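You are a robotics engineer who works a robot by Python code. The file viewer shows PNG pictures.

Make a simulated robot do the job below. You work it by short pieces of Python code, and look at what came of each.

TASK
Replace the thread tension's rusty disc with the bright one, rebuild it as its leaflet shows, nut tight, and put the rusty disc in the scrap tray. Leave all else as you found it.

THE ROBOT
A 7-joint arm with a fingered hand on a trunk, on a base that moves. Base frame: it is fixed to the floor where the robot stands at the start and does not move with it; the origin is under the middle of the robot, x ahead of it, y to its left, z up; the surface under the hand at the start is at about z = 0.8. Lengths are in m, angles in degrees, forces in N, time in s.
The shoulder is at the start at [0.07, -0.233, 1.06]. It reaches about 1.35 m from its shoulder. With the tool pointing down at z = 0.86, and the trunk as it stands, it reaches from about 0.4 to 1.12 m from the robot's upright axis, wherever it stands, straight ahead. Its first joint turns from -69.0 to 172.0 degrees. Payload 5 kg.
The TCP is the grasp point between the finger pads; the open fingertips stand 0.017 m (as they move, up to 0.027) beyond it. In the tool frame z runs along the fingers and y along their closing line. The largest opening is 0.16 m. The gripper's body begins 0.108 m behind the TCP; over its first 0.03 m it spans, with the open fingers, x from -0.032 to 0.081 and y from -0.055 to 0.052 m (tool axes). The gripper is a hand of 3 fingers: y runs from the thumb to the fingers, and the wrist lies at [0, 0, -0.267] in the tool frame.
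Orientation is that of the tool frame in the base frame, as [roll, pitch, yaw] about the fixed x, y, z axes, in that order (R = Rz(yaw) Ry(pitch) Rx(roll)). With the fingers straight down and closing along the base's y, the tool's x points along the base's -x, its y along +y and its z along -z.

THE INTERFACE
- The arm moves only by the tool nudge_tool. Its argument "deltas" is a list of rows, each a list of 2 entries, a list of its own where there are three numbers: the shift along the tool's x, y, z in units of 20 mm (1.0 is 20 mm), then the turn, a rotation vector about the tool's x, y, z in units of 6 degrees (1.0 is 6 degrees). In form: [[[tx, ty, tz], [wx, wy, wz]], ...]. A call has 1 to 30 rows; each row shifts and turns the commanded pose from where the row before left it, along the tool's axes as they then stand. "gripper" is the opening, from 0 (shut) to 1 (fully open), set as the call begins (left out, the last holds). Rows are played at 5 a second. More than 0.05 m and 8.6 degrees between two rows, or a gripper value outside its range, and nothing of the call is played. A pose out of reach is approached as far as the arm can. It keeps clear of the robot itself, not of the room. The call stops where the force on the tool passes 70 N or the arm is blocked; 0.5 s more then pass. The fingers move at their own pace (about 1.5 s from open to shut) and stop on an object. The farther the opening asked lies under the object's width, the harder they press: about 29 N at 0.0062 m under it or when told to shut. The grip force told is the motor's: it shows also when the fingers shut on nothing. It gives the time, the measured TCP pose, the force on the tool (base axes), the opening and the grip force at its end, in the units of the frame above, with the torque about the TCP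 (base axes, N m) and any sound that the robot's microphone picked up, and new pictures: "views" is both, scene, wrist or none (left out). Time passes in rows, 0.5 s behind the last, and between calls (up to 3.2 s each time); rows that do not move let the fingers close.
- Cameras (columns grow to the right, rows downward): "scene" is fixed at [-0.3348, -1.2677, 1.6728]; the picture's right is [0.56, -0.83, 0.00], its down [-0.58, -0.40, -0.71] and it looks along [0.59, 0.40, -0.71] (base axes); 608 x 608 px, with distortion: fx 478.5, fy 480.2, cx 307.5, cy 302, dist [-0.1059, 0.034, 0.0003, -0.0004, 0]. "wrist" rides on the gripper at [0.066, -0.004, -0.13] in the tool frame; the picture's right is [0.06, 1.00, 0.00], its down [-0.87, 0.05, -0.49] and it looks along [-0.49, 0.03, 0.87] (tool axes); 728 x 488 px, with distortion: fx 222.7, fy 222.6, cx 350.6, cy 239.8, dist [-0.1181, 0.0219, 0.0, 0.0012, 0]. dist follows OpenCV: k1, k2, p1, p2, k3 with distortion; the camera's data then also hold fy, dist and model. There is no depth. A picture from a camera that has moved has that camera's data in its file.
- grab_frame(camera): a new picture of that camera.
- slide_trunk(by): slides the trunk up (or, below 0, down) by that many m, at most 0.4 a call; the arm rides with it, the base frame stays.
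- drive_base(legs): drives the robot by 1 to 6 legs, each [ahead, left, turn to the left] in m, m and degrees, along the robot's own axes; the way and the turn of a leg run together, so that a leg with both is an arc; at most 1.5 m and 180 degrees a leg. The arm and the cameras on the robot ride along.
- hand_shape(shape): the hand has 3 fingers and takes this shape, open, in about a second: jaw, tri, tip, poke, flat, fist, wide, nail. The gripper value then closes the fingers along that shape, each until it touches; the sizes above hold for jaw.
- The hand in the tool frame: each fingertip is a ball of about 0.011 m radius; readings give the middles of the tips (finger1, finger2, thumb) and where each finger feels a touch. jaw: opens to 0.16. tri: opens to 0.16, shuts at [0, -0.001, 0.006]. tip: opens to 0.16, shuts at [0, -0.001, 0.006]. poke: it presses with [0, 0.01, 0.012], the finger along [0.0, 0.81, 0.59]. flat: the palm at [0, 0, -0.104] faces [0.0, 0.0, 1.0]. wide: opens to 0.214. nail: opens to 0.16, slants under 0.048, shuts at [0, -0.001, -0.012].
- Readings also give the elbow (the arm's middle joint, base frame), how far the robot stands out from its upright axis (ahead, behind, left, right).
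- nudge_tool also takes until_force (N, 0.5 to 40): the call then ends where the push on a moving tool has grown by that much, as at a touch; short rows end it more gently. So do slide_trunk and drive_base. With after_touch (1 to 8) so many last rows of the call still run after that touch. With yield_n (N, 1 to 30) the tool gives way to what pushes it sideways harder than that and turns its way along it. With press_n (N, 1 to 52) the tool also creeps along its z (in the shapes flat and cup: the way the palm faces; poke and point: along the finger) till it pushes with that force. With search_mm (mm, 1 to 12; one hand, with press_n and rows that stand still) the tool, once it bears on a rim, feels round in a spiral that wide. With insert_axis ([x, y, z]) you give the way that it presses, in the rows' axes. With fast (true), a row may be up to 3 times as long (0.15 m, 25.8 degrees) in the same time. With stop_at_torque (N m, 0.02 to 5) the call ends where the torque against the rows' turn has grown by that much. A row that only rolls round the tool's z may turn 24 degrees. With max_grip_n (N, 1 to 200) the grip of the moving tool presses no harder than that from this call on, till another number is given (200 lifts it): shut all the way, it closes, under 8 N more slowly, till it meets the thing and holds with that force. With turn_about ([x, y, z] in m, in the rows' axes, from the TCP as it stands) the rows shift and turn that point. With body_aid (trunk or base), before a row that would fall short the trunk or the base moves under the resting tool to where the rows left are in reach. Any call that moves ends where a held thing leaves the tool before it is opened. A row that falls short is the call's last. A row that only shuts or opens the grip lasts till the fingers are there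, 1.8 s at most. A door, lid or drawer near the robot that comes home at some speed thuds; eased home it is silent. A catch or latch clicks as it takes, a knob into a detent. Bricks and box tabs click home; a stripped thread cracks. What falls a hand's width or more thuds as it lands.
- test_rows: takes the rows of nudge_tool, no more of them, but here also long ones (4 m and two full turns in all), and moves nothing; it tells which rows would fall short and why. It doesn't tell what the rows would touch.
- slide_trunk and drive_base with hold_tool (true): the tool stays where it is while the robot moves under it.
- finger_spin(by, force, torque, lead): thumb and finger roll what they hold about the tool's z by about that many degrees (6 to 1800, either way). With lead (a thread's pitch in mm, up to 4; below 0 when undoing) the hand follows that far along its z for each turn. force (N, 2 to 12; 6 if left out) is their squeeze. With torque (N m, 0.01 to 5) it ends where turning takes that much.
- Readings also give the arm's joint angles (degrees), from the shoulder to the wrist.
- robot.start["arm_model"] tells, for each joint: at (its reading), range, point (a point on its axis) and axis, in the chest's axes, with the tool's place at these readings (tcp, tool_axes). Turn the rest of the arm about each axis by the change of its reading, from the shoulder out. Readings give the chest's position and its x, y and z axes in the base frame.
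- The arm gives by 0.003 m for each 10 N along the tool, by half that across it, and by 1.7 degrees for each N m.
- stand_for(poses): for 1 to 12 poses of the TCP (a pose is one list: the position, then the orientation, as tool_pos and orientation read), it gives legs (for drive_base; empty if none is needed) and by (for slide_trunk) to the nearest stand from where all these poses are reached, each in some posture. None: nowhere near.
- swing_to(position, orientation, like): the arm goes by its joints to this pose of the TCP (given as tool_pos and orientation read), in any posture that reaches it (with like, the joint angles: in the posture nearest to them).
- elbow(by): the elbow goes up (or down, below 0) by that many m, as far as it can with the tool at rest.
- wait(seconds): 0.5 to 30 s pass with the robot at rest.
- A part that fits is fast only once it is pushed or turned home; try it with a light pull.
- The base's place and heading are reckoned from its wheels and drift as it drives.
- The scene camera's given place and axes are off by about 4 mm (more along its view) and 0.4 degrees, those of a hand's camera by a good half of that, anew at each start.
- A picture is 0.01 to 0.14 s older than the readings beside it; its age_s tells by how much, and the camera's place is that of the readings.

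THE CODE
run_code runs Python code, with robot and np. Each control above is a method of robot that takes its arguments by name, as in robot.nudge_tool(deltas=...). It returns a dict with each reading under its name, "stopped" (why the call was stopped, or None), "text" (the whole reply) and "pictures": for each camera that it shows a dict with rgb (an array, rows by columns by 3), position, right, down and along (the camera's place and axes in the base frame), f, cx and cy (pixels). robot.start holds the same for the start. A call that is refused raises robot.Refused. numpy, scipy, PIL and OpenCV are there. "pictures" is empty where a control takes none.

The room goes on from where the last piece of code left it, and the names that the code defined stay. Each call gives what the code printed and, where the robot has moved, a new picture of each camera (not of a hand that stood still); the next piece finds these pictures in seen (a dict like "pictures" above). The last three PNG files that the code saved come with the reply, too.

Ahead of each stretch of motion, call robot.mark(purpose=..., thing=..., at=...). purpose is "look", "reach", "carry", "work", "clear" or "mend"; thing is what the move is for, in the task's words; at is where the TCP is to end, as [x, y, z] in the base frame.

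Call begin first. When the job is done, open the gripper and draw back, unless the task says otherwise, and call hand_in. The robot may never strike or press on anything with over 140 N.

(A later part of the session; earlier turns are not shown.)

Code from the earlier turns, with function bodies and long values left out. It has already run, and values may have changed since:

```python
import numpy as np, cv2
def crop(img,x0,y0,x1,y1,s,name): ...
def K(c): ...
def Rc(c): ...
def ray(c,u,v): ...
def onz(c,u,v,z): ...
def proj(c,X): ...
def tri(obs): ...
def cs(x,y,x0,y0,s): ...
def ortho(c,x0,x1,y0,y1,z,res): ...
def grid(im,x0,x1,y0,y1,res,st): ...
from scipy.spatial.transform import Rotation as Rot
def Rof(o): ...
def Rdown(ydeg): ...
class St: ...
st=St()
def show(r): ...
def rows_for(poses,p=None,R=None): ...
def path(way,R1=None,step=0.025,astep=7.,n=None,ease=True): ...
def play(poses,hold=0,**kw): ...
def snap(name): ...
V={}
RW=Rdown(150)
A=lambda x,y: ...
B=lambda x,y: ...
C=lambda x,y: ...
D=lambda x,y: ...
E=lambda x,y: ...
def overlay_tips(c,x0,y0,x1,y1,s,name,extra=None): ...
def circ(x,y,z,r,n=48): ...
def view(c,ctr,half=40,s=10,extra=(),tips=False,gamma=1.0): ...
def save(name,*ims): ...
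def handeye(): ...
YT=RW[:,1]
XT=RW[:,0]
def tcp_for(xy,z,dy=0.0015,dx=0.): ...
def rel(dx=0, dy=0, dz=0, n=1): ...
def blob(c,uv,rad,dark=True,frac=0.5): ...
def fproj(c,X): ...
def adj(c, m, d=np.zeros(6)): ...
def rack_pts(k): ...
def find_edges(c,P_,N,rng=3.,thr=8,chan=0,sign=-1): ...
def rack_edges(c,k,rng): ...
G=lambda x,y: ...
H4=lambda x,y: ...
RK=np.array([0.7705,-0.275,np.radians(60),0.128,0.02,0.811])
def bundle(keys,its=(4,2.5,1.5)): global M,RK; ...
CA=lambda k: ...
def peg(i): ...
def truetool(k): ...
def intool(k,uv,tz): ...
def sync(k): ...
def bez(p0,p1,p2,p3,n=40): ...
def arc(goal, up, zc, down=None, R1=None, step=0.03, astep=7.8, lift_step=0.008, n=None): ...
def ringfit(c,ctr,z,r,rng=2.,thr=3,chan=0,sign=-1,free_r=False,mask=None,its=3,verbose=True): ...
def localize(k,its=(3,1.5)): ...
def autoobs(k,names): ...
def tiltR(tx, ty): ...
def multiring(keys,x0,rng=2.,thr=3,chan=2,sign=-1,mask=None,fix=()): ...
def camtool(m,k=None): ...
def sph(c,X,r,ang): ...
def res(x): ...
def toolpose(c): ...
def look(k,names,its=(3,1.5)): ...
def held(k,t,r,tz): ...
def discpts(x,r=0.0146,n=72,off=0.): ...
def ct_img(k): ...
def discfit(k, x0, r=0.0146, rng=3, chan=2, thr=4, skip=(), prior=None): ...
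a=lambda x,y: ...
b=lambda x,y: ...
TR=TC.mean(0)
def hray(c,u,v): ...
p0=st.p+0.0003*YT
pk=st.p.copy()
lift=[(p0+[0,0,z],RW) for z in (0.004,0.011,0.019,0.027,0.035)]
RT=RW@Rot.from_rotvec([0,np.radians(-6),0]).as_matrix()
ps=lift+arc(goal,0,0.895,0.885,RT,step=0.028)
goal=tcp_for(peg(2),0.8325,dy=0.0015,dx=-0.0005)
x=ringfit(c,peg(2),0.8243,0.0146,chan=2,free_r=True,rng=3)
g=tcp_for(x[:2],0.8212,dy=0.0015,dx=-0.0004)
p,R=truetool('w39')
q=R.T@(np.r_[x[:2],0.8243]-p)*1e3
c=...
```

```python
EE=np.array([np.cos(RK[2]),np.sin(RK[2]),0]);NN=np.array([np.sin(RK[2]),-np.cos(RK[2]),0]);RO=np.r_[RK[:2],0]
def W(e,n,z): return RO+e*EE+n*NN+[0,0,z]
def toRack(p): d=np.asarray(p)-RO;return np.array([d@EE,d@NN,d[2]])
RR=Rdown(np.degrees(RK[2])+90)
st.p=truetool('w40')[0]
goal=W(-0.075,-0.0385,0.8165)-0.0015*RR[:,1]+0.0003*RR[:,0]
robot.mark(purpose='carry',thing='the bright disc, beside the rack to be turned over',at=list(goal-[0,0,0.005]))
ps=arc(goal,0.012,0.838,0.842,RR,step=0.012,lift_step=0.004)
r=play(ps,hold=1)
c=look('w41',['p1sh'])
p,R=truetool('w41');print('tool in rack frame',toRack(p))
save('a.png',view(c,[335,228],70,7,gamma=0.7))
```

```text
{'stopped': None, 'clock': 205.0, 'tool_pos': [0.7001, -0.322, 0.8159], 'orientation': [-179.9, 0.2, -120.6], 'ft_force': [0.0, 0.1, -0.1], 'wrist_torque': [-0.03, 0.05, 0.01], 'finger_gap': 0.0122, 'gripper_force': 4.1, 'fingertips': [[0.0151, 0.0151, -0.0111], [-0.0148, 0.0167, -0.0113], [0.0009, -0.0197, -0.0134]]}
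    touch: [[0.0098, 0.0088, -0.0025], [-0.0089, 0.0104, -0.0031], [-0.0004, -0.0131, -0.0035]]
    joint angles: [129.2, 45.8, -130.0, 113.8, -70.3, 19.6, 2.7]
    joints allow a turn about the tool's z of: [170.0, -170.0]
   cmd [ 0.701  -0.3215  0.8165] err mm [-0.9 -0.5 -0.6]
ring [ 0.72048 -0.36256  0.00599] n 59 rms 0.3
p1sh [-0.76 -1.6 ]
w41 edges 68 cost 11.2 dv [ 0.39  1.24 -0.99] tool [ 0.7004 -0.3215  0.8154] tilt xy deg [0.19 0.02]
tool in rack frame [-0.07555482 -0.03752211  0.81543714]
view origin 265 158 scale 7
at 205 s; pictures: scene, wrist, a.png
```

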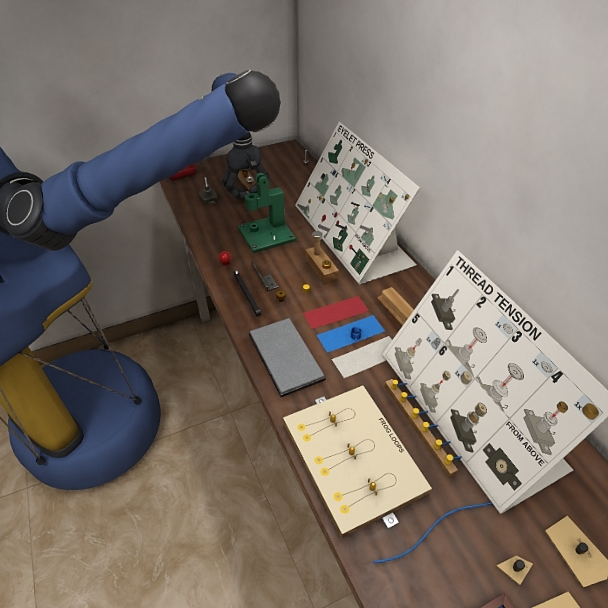

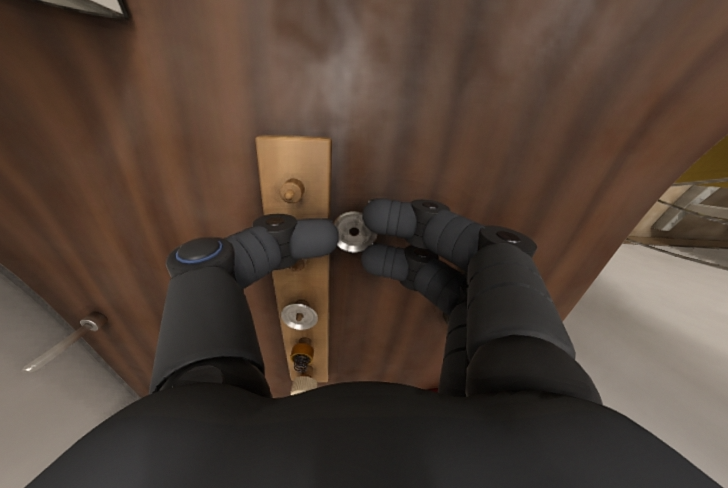

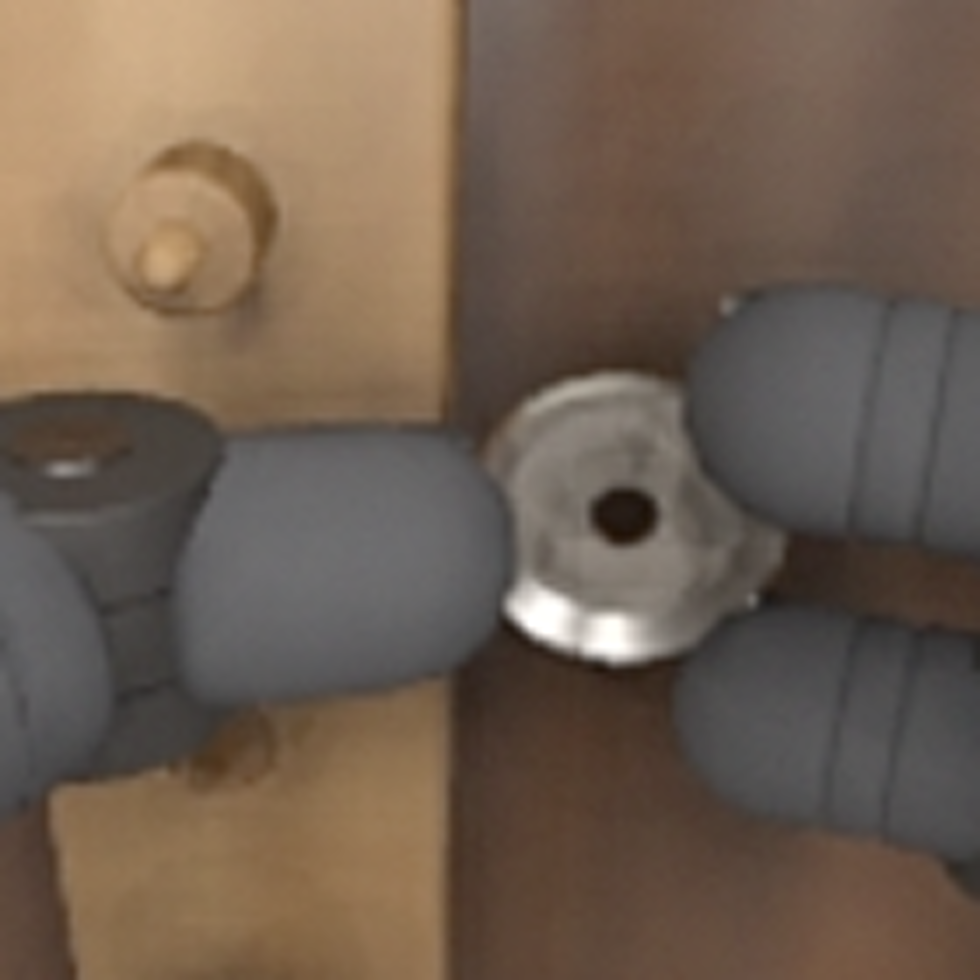

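```python
st.p=truetool('w41')[0]
r=play([(np.r_[st.p[:2],z],RR) for z in (0.8135,0.812,0.8105,0.809)],until_force=2)
c=look('w42',['p1sh']);p,R=truetool('w42');print('tool in rack frame',toRack(p))
st.p=p
r=play([(p+[0,0,0.0005],RR)]*3+[(p+[0,0,z],RR) for z in (0.004,0.011)],gripper=0.25)
c=look('w43',['p1sh'])
save('a.png',view(c,[350,215],70,7,gamma=0.7))
```

```text
{'stopped': "stopped in row 4: the force on the tool changed by as much as was asked; the commanded pose now lies on the row's line, as far along as the tool got", 'clock': 206.7, 'tool_pos': [0.6998, -0.3216, 0.811], 'orientation': [-179.9, 0.3, -120.6], 'ft_force': [-0.4, -0.4, 1.6], 'wrist_torque': [-0.02, -0.02, 0.01], 'finger_gap': 0.0127, 'gripper_force': 4.0, 'fingertips': [[0.0153, 0.0148, -0.0115], [-0.0148, 0.0167, -0.0113], [0.0009, -0.0197, -0.0134]]}
    touch: [[0.0088, 0.0091, -0.0043], [-0.0089, 0.0106, -0.0025], [-0.0008, -0.013, -0.003]]
    joint angles: [128.7, 45.9, -130.1, 114.0, -70.0, 19.1, 2.8]
    joints allow a turn about the tool's z of: [170.0, -170.0]
    stopped in row 4: the force on the tool changed by as much as was asked; the commanded pose now lies on the row's line, as far along as the tool got
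   cmd [ 0.7004 -0.3215  0.809 ] err mm [-0.6 -0.1  2. ]
ring [ 0.72147 -0.36066  0.00614] n 59 rms 0.27
p1sh [-0.35  1.96]
w42 edges 69 cost 12.7 dv [-0.07 -0.33 -1.89] tool [ 0.7001 -0.3216  0.8093] tilt xy deg [0.1  0.07]
tool in rack frame [-0.07580924 -0.03765861  0.80929639]
{'stopped': None, 'clock': 208.9, 'tool_pos': [0.6981, -0.3217, 0.8222], 'orientation': [-179.9, 0.3, -120.6], 'ft_force': [-0.1, 0.0, 0.5], 'wrist_torque': [-0.01, -0.02, 0.0], 'finger_gap': 0.0375, 'gripper_force': 0.1, 'fingertips': [[0.0155, 0.0321, -0.011], [-0.0146, 0.0301, -0.012], [-0.0002, -0.0321, -0.0131]]}
    joint angles: [129.5, 46.0, -129.6, 113.9, -70.8, 19.9, 2.6]
    joints allow a turn about the tool's z of: [170.0, -170.0]
   cmd [ 0.7001 -0.3216  0.8203] err mm [-2.  -0.1  1.9]
ring [ 0.72044 -0.36076  0.00599] n 56 rms 0.26
p1sh [0.96 0.94]
w43 edges 79 cost 10.0 dv [ 0.44 -0.52 -0.8 ] tool [ 0.6998 -0.3214  0.821 ] tilt xy deg [0.2  0.12]
view origin 280 145 scale 7
at 209 s; pictures: scene, wrist, a.png
```

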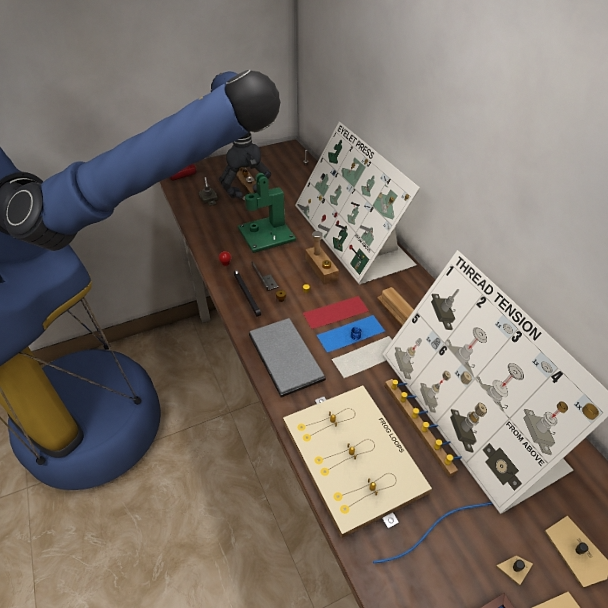

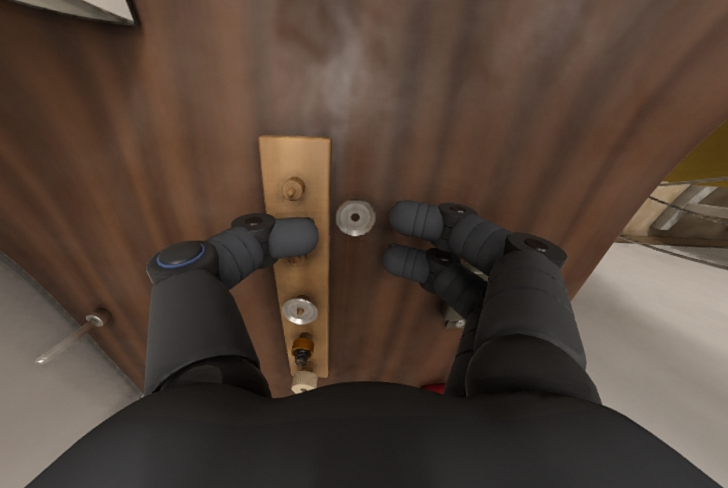

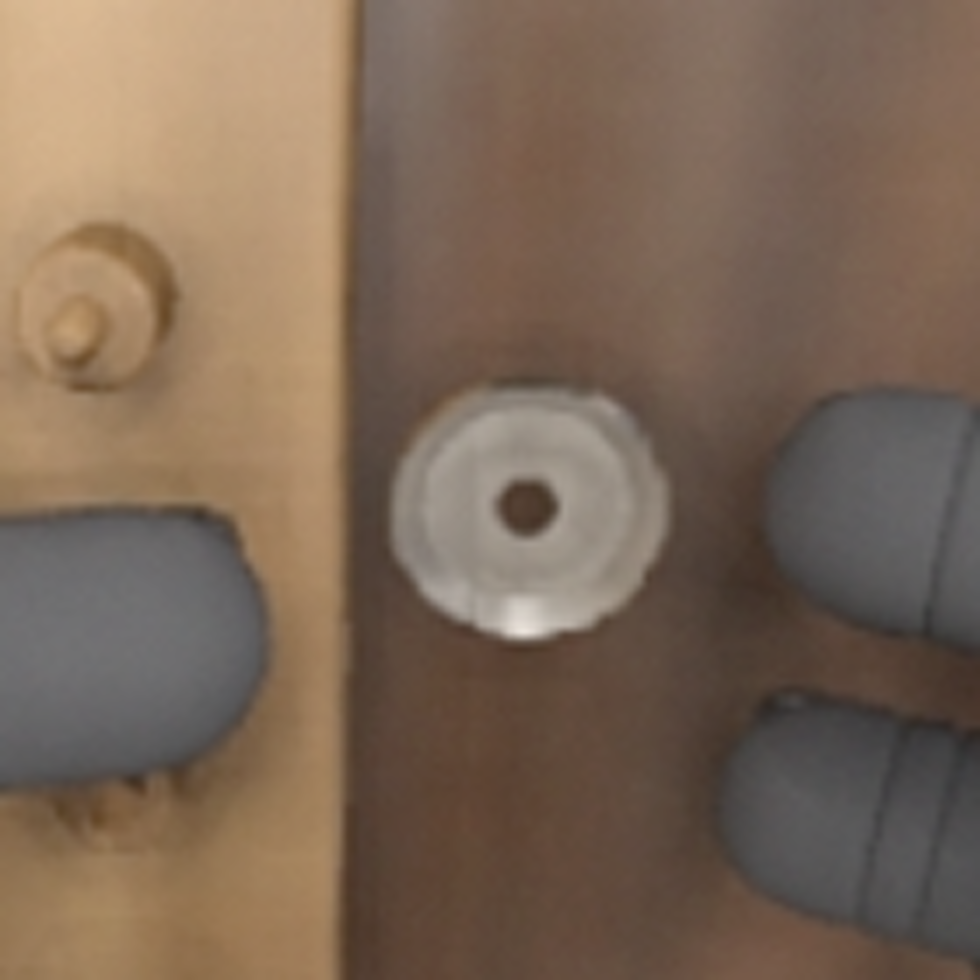

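```python
c=CA('w43')
xd=ringfit(c,onz(c,*cs(528,510,280,145,7),0.8035)[:2],0.8035,0.0146,chan=2,free_r=True);print('disc',toRack([xd[0],xd[1],0.8035]))
st.p=truetool('w43')[0]
RF=RR@Rot.from_rotvec([np.radians(11),0,0]).as_matrix()
g=W(toRack([xd[0],xd[1],0])[0],-0.0335,0.8225)
robot.mark(purpose='reach',thing='the bright disc\'s front edge, with the finger nails',at=list(W(-0.075,-0.022,0.812)))
r=play(path([g],RF,n=3),gripper=0.355,hold=4)
c=look('w44',['p1sh']);p,R=truetool('w44')
for t in c['tips']: print(np.round(toRack(p+R@t),4))
save('a.png',view(c,[365,225],80,7,gamma=0.55))
```

```text
ring [ 0.6977  -0.32043  0.01416] n 60 rms 0.3
disc [-0.07602011 -0.0403693   0.8035    ]
{'stopped': None, 'clock': 210.4, 'tool_pos': [0.7016, -0.3239, 0.8241], 'orientation': [-169.1, 0.3, -120.5], 'ft_force': [-0.1, 0.2, -0.2], 'wrist_torque': [0.02, -0.02, 0.03], 'finger_gap': 0.0566, 'gripper_force': 0.0, 'fingertips': [[0.015, 0.0385, -0.0048], [-0.0142, 0.0388, -0.0052], [-0.0002, -0.0396, -0.0067]]}
    mean force: [0.29, 0.13, 0.03]
    joint angles: [130.8, 45.8, -129.6, 119.9, -70.9, 8.5, 8.1]
    joints allow a turn about the tool's z of: [160.0, -180.0]
   cmd [ 0.7036 -0.3239  0.8225] err mm [-2.   0.   1.6]
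ring [ 0.72014 -0.36094  0.00589] n 56 rms 0.24
p1sh [1.07 0.51]
w44 edges 77 cost 7.2 dv [ 0.32 -0.38  0.12] tool [ 0.7027 -0.3233  0.8226] tilt xy deg [ 9.44 -5.37]
[-0.0911 -0.0732  0.82  ]
[-0.0619 -0.0737  0.8204]
[-0.0756  0.003   0.8367]
view origin 285 145 scale 7
at 210 s; pictures: scene, wrist, a.png
```

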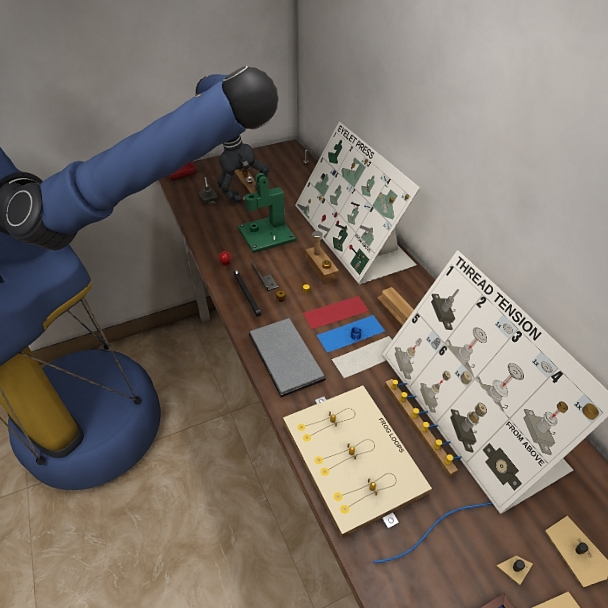

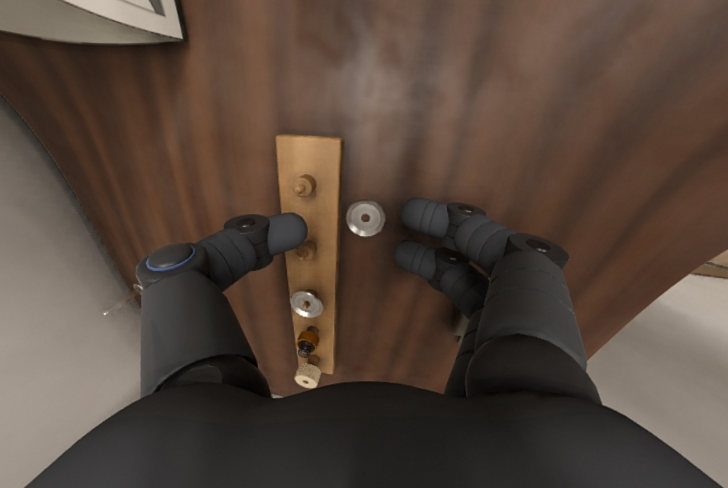

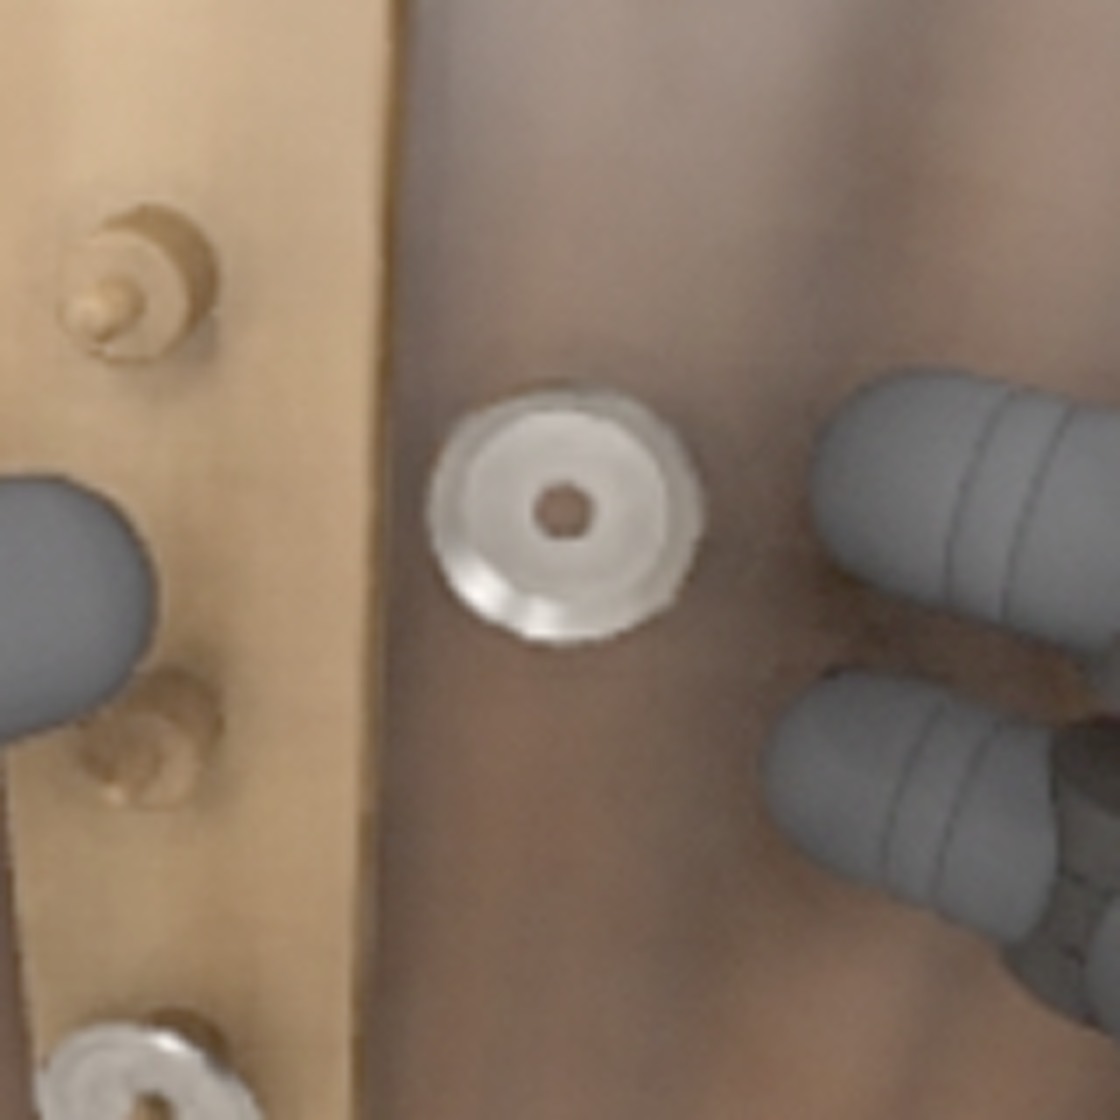

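```python
print(multiring(['w43','w44'],[xd[0],xd[1],0.801,0.0146],fix=(3,)))
print(multiring(['w43','w44'],[xd[0],xd[1],0.801,0.0146]))
h43=blob(V['w43'],cs(527,507,280,145,7),7);h44=blob(V['w44'],cs(565,510,285,145,7),7)
print(tri([(CA('w43'),*h43),(CA('w44'),*h44)]))
ex=[[W(e,-0.0216,z) for e in np.arange(-0.1296,-0.02,0.004)] for z in (0.8102,0.800,0.796)]
save('a.png',view(CA('w33'),W(-0.10,-0.0216,0.805),45,9,ex,gamma=0.6))
def tipov(k,ang):
    cc=ct_img(k);ex=[]
    for j in (0,1):
        t=V[k]['tips'][j].copy();t[0]=0.015*(1-2*j)
        for L in (0,0.012,0.024): ex.append(sph(cc,t+L*np.array([0,np.cos(np.radians(ang)),-np.sin(np.radians(ang))]),0.0098,np.linspace(0,6.28,40))[0])
    return view(cc,[425,240],55,7,ex,gamma=0.55)
save('b.png',tipov('w43',10),tipov('w44',30))
```

```text
ring [ 0.69853 -0.31891  0.7995   0.0146 ] n 121 rms 0.31
[ 0.69853194 -0.3189107   0.79949564  0.01459933]
ring [ 0.69797 -0.31982  0.80197  0.01428] n 120 rms 0.29
[ 0.69796909 -0.31981749  0.8019713   0.01428051]
(array([ 0.6981444 , -0.31981136,  0.79975419]), [array([-0. ,  0.1]), array([ 0. , -0.1])])
view origin 118 28 scale 9
view origin 370 185 scale 7
view origin 370 185 scale 7
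at 210 s; pictures: a.png, b.png
```

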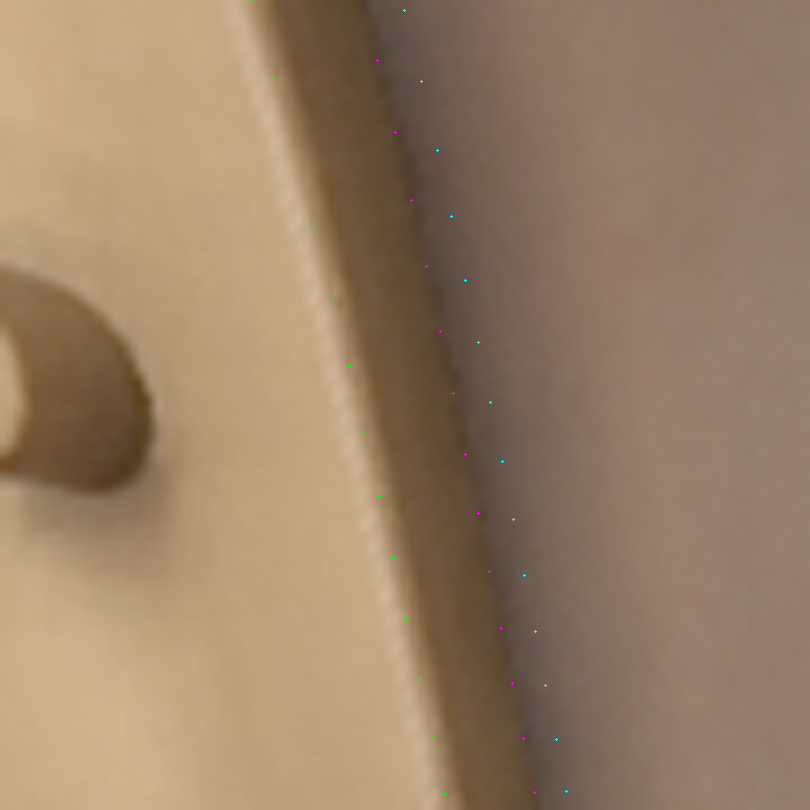

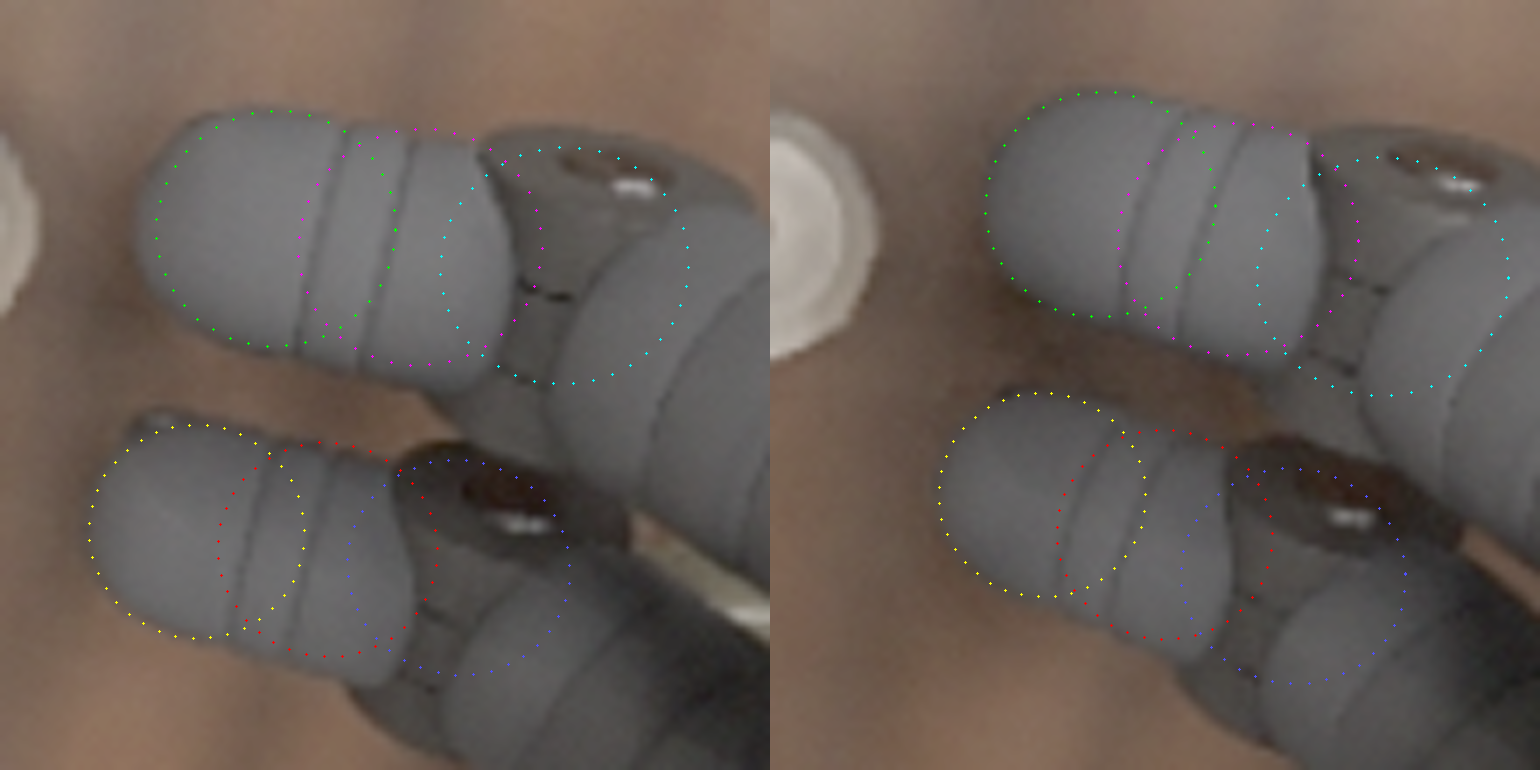

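```python
st.p=truetool('w44')[0]
a=toRack(st.p)
ps=[(W(-0.0752,a[1]+dn,z),RF) for dn,z in ((0.003,0.820),(0.006,0.8175),(0.007,0.8155),(0.007,0.814),(0.007,0.8125),(0.007,0.811),(0.007,0.8095))]
r=play(ps,until_force=2)
c=look('w45',['p1sh']);p,R=truetool('w45');print('tool',toRack(p))
for t in c['tips']: print(np.round(toRack(p+R@t),4))
save('a.png',view(c,[365,225],70,8,gamma=0.6))
```

```text
{'stopped': "stopped in row 7: the force on the tool changed by as much as was asked; the commanded pose now lies on the row's line, as far along as the tool got", 'clock': 212.3, 'tool_pos': [0.7084, -0.3268, 0.813], 'orientation': [-169.1, 0.3, -120.5], 'ft_force': [0.2, -0.5, 1.1], 'wrist_torque': [0.0, 0.01, 0.01], 'finger_gap': 0.0562, 'gripper_force': 0.1, 'fingertips': [[0.015, 0.0385, -0.0048], [-0.0142, 0.0388, -0.0052], [-0.0002, -0.0396, -0.0067]]}
    joint angles: [129.7, 45.9, -129.8, 118.9, -70.5, 7.7, 7.2]
    joints allow a turn about the tool's z of: [160.0, -180.0]
    stopped in row 7: the force on the tool changed by as much as was asked; the commanded pose now lies on the row's line, as far along as the tool got
   cmd [ 0.7091 -0.3262  0.8095] err mm [-0.7 -0.6  3.5]
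ring [ 0.72104 -0.36126  0.00601] n 58 rms 0.31
p1sh [-0.32  0.69]
w45 edges 82 cost 10.5 dv [-0.25 -0.21 -0.27] tool [ 0.7098 -0.3273  0.8125] tilt xy deg [ 9.42 -5.28]
tool [-0.07574163 -0.02650363  0.81247443]
[-0.0909 -0.0652  0.8099]
[-0.0617 -0.0656  0.8103]
[-0.0754  0.0111  0.8265]
view origin 295 155 scale 8
at 212 s; pictures: scene, wrist, a.png
```

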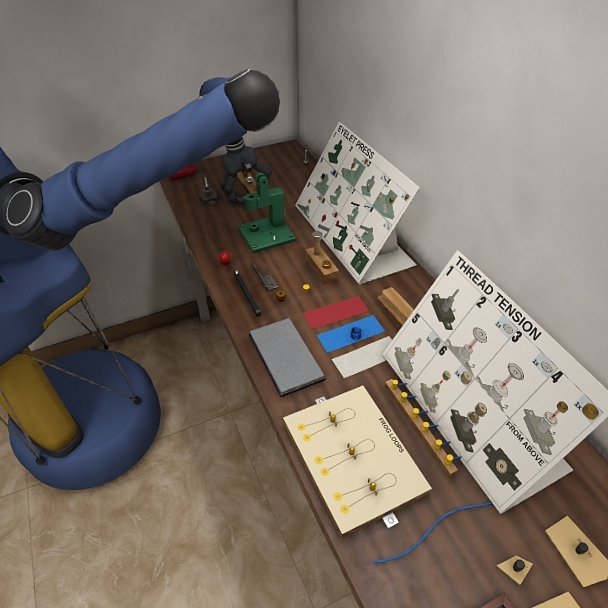

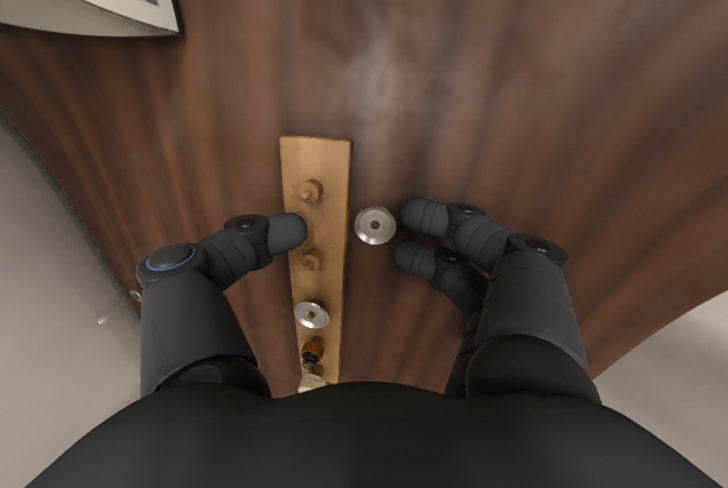

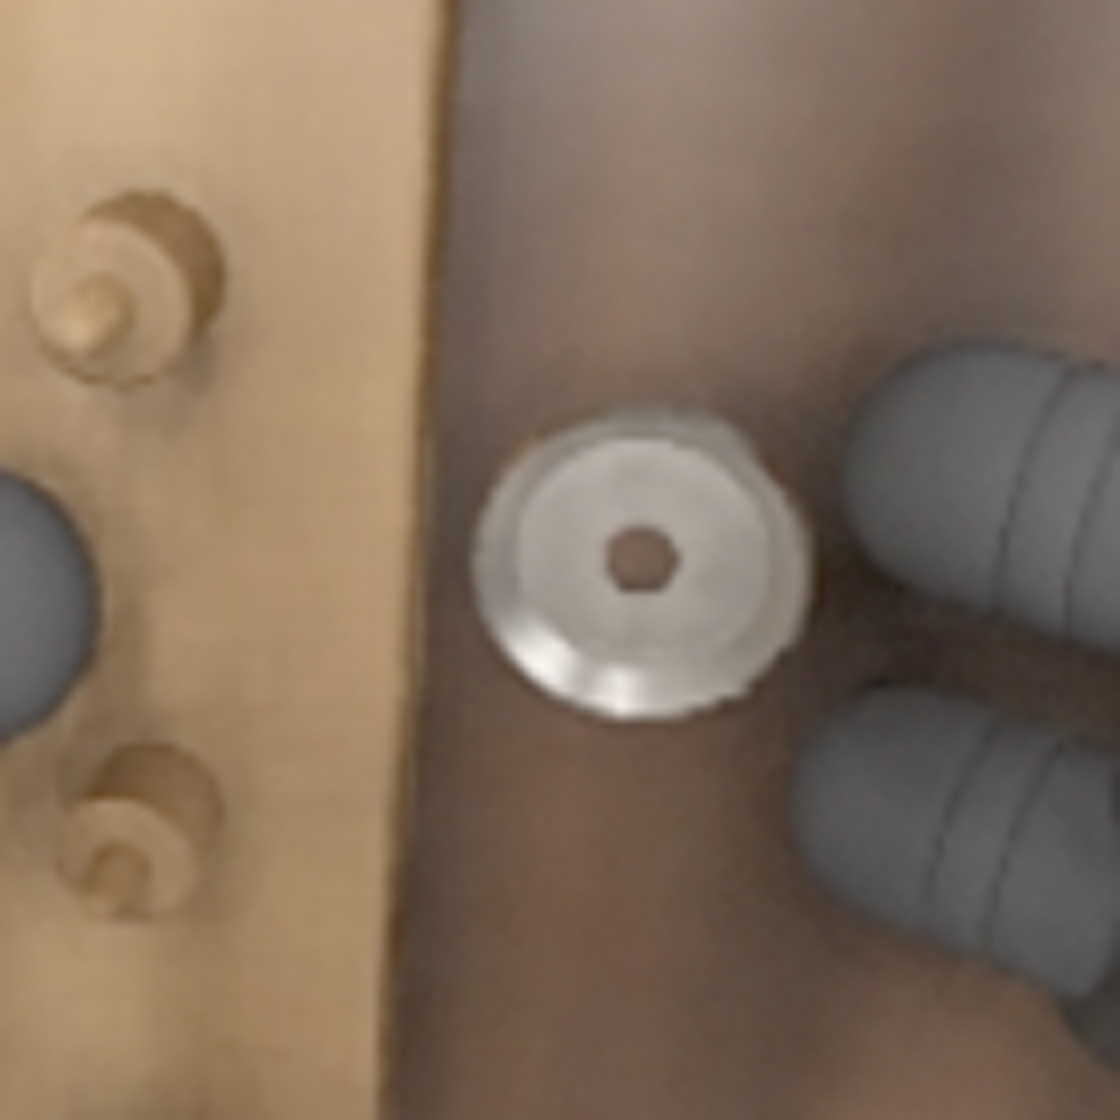

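```python
st.p=truetool('w45')[0];a45=toRack(st.p)
robot.mark(purpose='work',thing='turn the bright disc over against the rack',at=list(W(-0.0755,a45[1]+0.045,a45[2]+0.012)))
ps=[(W(-0.0755,a45[1]+dn,a45[2]),RF) for dn in (0.003,0.006,0.009,0.0115,0.0135,0.0148)]
r=play(ps,hold=2)
c=look('w46',['p1sh']);p,R=truetool('w46');print('tool',toRack(p))
for t in c['tips']: print(np.round(toRack(p+R@t),4))
save('a.png',view(c,[385,228],50,11,gamma=0.6))
```

```text
{'stopped': None, 'clock': 214.0, 'tool_pos': [0.7216, -0.3361, 0.8132], 'orientation': [-169.3, 0.3, -120.5], 'ft_force': [-1.0, 0.8, 1.7], 'wrist_torque': [0.01, 0.06, 0.02], 'finger_gap': 0.0564, 'gripper_force': 0.0, 'fingertips': [[0.015, 0.0385, -0.0048], [-0.0142, 0.0388, -0.0052], [-0.0002, -0.0396, -0.0067]]}
    mean force: [-0.8, 0.48, 1.84]
    touch: [[0.015, 0.036, 0.0054], [-0.0116, 0.0348, 0.0056], -]
    joint angles: [129.2, 45.9, -129.9, 117.0, -70.5, 8.0, 5.4]
    joints allow a turn about the tool's z of: [170.0, -180.0]
   cmd [ 0.7226 -0.3346  0.8125] err mm [-1.  -1.5  0.7]
ring [ 0.72019 -0.36161  0.00602] n 60 rms 0.19
p1sh [ 0.59 -0.42]
w46 edges 74 cost 6.5 dv [ 0.37  0.11 -0.  ] tool [ 0.7223 -0.3349  0.8118] tilt xy deg [ 9.21 -5.29]
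tool [-0.07594648 -0.0118412   0.81181069]
[-0.0911 -0.0505  0.8094]
[-0.0619 -0.051   0.8098]
[-0.0756  0.0258  0.8257]
view origin 335 178 scale 11
at 214 s; pictures: scene, wrist, a.png
```

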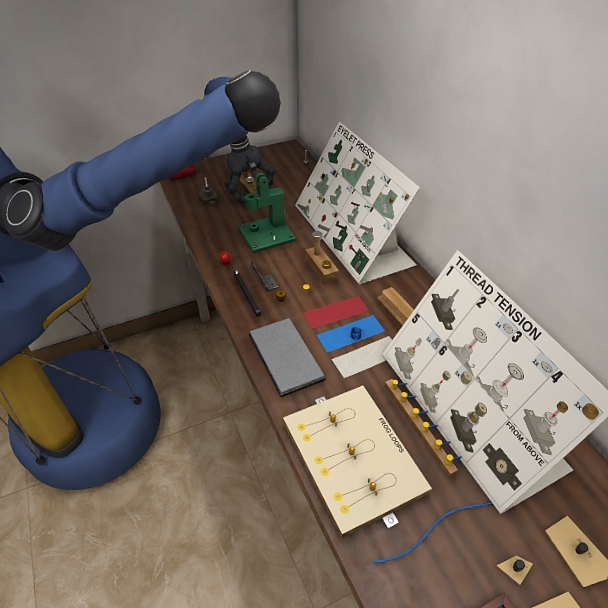

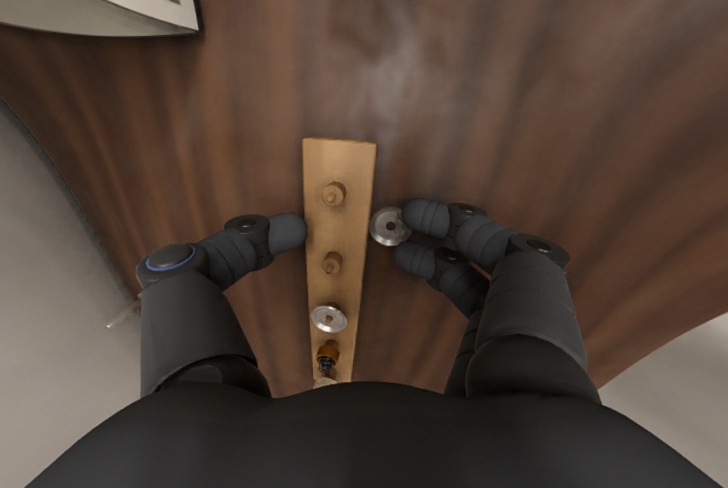

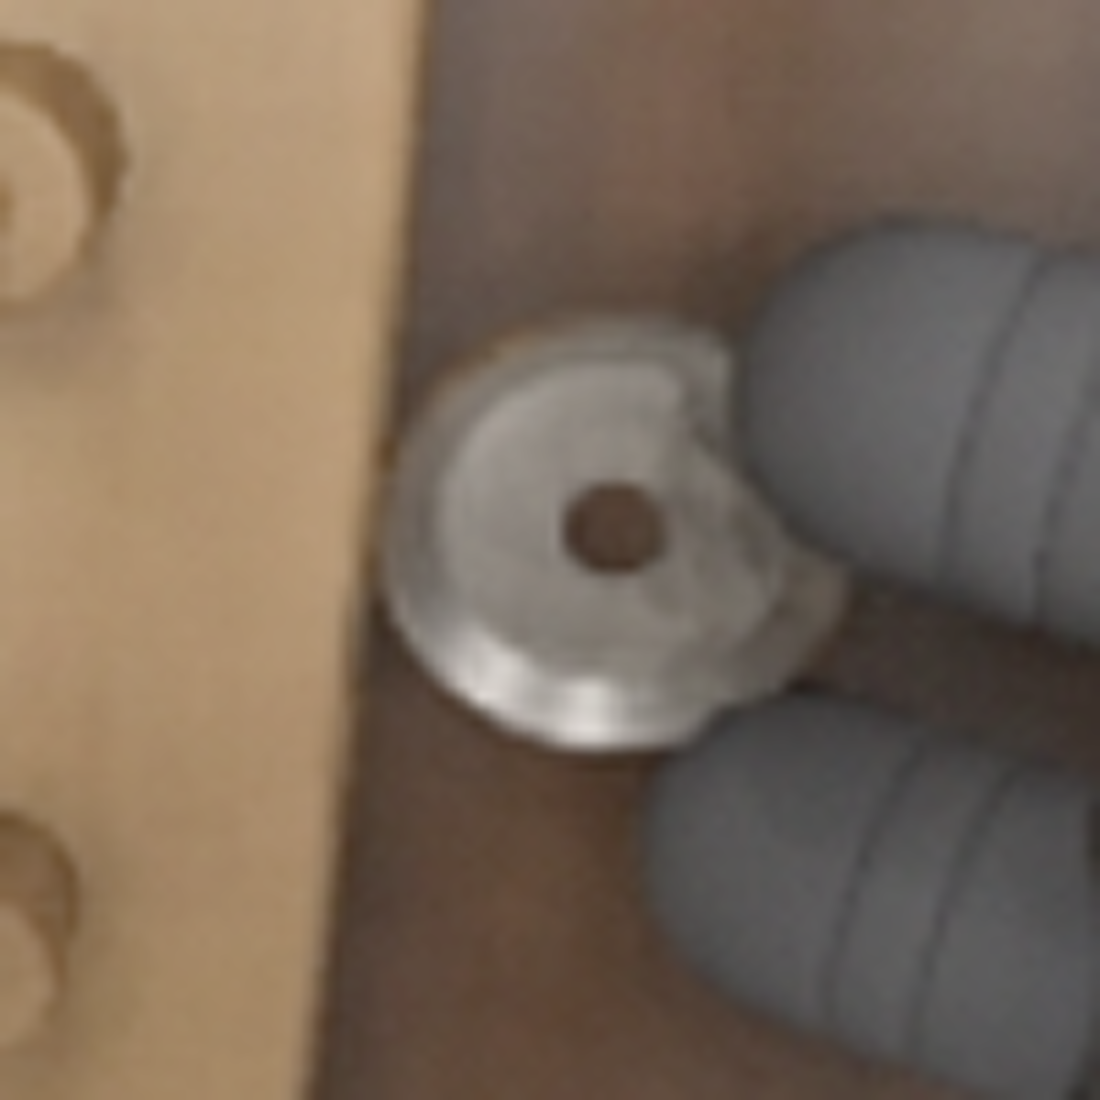

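```python
a0=toRack(st.p);print(a0)
arcp=lambda ds,dh:(W(a0[0],a0[1]-ds*1e-3,a0[2]+dh*1e-3),RF)
r=play([arcp(*q) for q in ((0.3,1.5),(0.6,3.5),(0.3,5.5),(-0.4,7.5),(-1.5,9.5))],hold=2)
c=look('w47',['p1sh']);p,R=truetool('w47');print('tool',toRack(p))
for t in c['tips']: print(np.round(toRack(p+R@t),4))
save('a.png',view(c,[385,228],50,11,gamma=0.6))
```

```text
[-0.0755     -0.01170363  0.81247443]
{'stopped': None, 'clock': 215.5, 'tool_pos': [0.7236, -0.3364, 0.8227], 'orientation': [-169.2, 0.1, -120.5], 'ft_force': [-0.3, 2.0, 0.8], 'wrist_torque': [0.02, 0.0, 0.01], 'finger_gap': 0.0564, 'gripper_force': 0.0, 'fingertips': [[0.015, 0.0385, -0.0048], [-0.0151, 0.04, -0.0043], [-0.0002, -0.0396, -0.0067]]}
    mean force: [-0.92, 0.09, 0.0]
    touch: [[0.0091, 0.0357, 0.0047], [-0.0092, 0.0369, 0.0048], -]
    joint angles: [129.8, 46.0, -129.6, 116.7, -71.0, 8.6, 5.0]
    joints allow a turn about the tool's z of: [170.0, -180.0]
   cmd [ 0.7239 -0.3354  0.822 ] err mm [-0.3 -1.   0.7]
ring [ 0.72069 -0.36174  0.00599] n 57 rms 0.25
p1sh [-0.24 -0.26]
w47 edges 85 cost 7.7 dv [-0.08  0.19 -0.07] tool [ 0.7241 -0.336   0.8213] tilt xy deg [ 9.4  -5.25]
tool [-0.07594932 -0.00972918  0.8213418 ]
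[-0.0911 -0.0484  0.8188]
[-0.061  -0.0499  0.8181]
[-0.0757  0.0279  0.8354]
view origin 335 178 scale 11
at 216 s; pictures: scene, wrist, a.png
```

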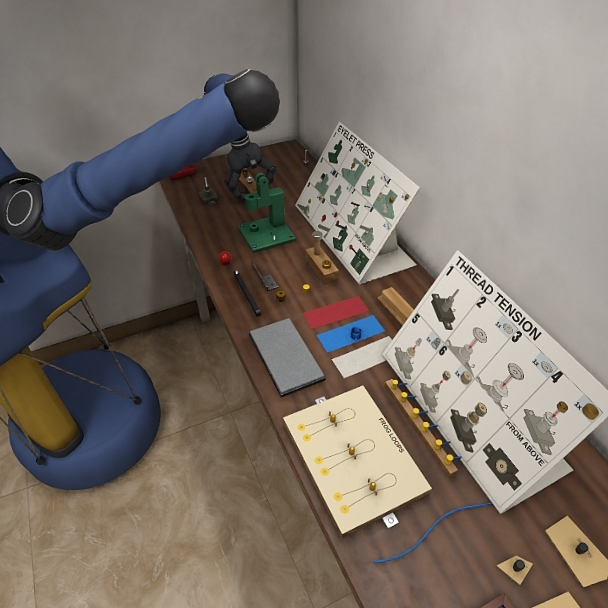

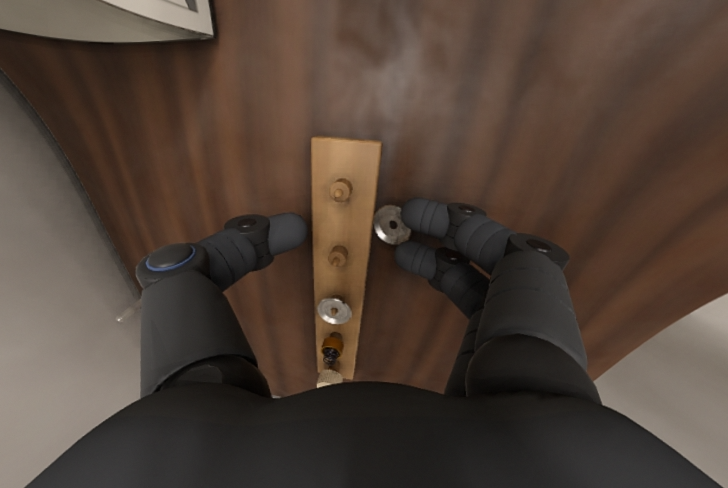

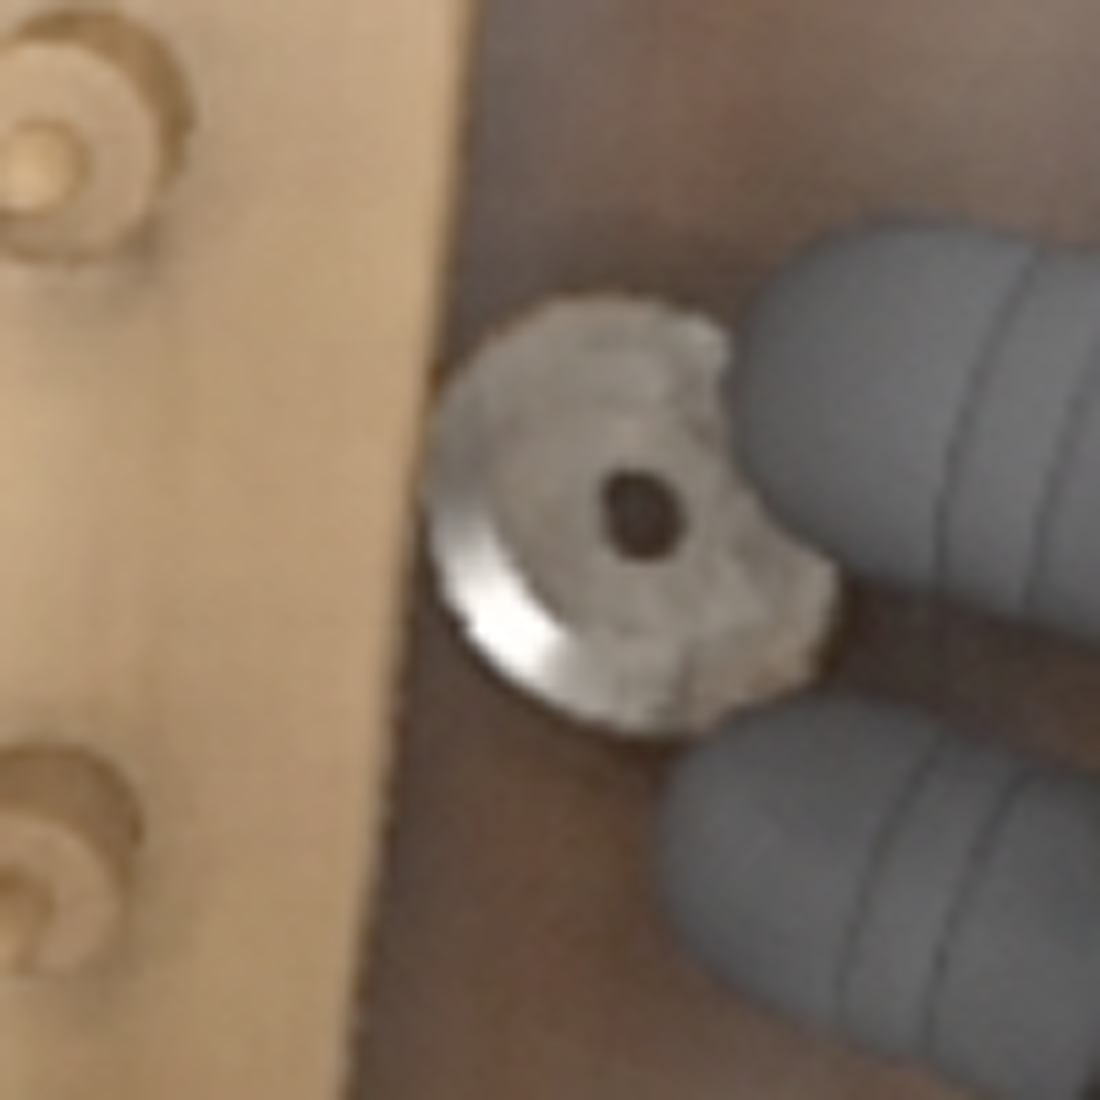

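```python
def disc_world(k,x):
    p,R=truetool(k);_,_,n=discpts(x);n=-(R@n);ctr=toRack(p+R@x[:3])
    print('centre e,s,h mm',np.round([ctr[0]*1e3,(-0.0216-ctr[1])*1e3,(ctr[2]-0.7988)*1e3],1),'hollow side faces (e,n,z)',np.round([n@EE,n@NN,n[2]],2),'theta',round(np.degrees(np.arctan2(n@NN,n[2])),1))
def disc_guess(k,e,s,h,th):
    p,R=truetool(k);t=R.T@(W(e,-0.0216-s,0.7988+h)-p);return np.r_[t,np.radians(-th-11),0]
x46=discfit('w46',disc_guess('w46',-0.076,0.0146,0.0035,0),skip=[(25,75),(105,150)],prior=[.002,.002,.001,.3,.1],thr=3);disc_world('w46',x46)
x47=discfit('w47',disc_guess('w47',-0.076,0.013,0.008,25),skip=[(25,75),(105,150)],prior=[.002,.002,.001,.3,.1],thr=3);disc_world('w47',x47)
save('a.png',view(ct_img('w46'),[392,226],30,11,[discpts(x46)[0]]),view(ct_img('w47'),[392,226],30,11,[discpts(x47)[0]]))
```

```text
w46 disc in tool mm [-0.27 26.44  6.54] tilt about x,y deg [-8.3  0.6] n 49 rms 0.31
centre e,s,h mm [-75.7  15.    1.7] hollow side faces (e,n,z) [ 0.01 -0.04  1.  ] theta -2.4
w47 disc in tool mm [-1.55 28.09 12.84] tilt about x,y deg [-36.3  -2.2] n 51 rms 0.31
centre e,s,h mm [-74.4  13.3   4.7] hollow side faces (e,n,z) [-0.04  0.43  0.9 ] theta 25.5
view origin 362 196 scale 11
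view origin 362 196 scale 11
at 216 s; pictures: a.png
```

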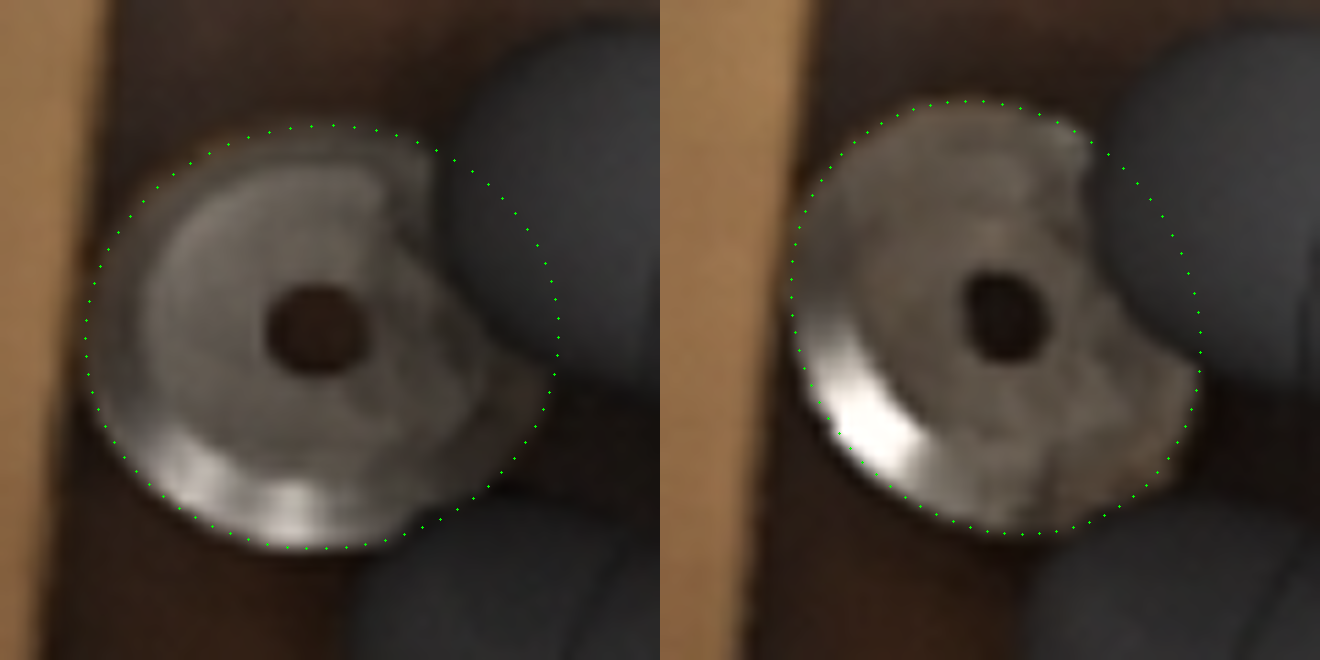

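```python
ball=lambda s,h:arcp(s-28.7,h-10.2)
r=play([ball(*q) for q in ((26.1,21.3),(24.7,23.0),(22.9,24.7),(21.0,26.1),(18.8,27.2),(16.5,27.9))],hold=2)
c=look('w48',['p1sh']);p,R=truetool('w48');print('tool',toRack(p))
for t in c['tips']: print(np.round(toRack(p+R@t),4))
save('a.png',view(c,[385,228],50,11,gamma=0.6))
```

```text
{'stopped': None, 'clock': 217.2, 'tool_pos': [0.7311, -0.3418, 0.8307], 'orientation': [-169.2, 0.1, -120.5], 'ft_force': [0.7, 0.7, -0.5], 'wrist_torque': [0.0, 0.0, 0.01], 'finger_gap': 0.0565, 'gripper_force': 0.1, 'fingertips': [[0.015, 0.0385, -0.0048], [-0.0152, 0.0388, -0.0046], [-0.0002, -0.0396, -0.0067]]}
    mean force: [0.28, -0.15, -0.06]
    joint angles: [130.1, 46.0, -129.4, 115.3, -71.6, 9.4, 3.6]
    joints allow a turn about the tool's z of: [170.0, -170.0]
   cmd [ 0.7331 -0.3408  0.8302] err mm [-2.  -1.   0.5]
ring [ 0.72003 -0.36245  0.00604] n 60 rms 0.16
p1sh [ 0.2  -1.62]
w48 edges 74 cost 10.4 dv [ 0.7   1.05 -0.87] tool [ 0.7326 -0.3417  0.83  ] tilt xy deg [ 9.29 -5.26]
tool [-7.65270424e-02  4.92671640e-04  8.30012618e-01]
[-0.0917 -0.0382  0.8275]
[-0.0615 -0.0385  0.8273]
[-0.0762  0.0382  0.844 ]
view origin 335 178 scale 11
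at 217 s; pictures: scene, wrist, a.png
```

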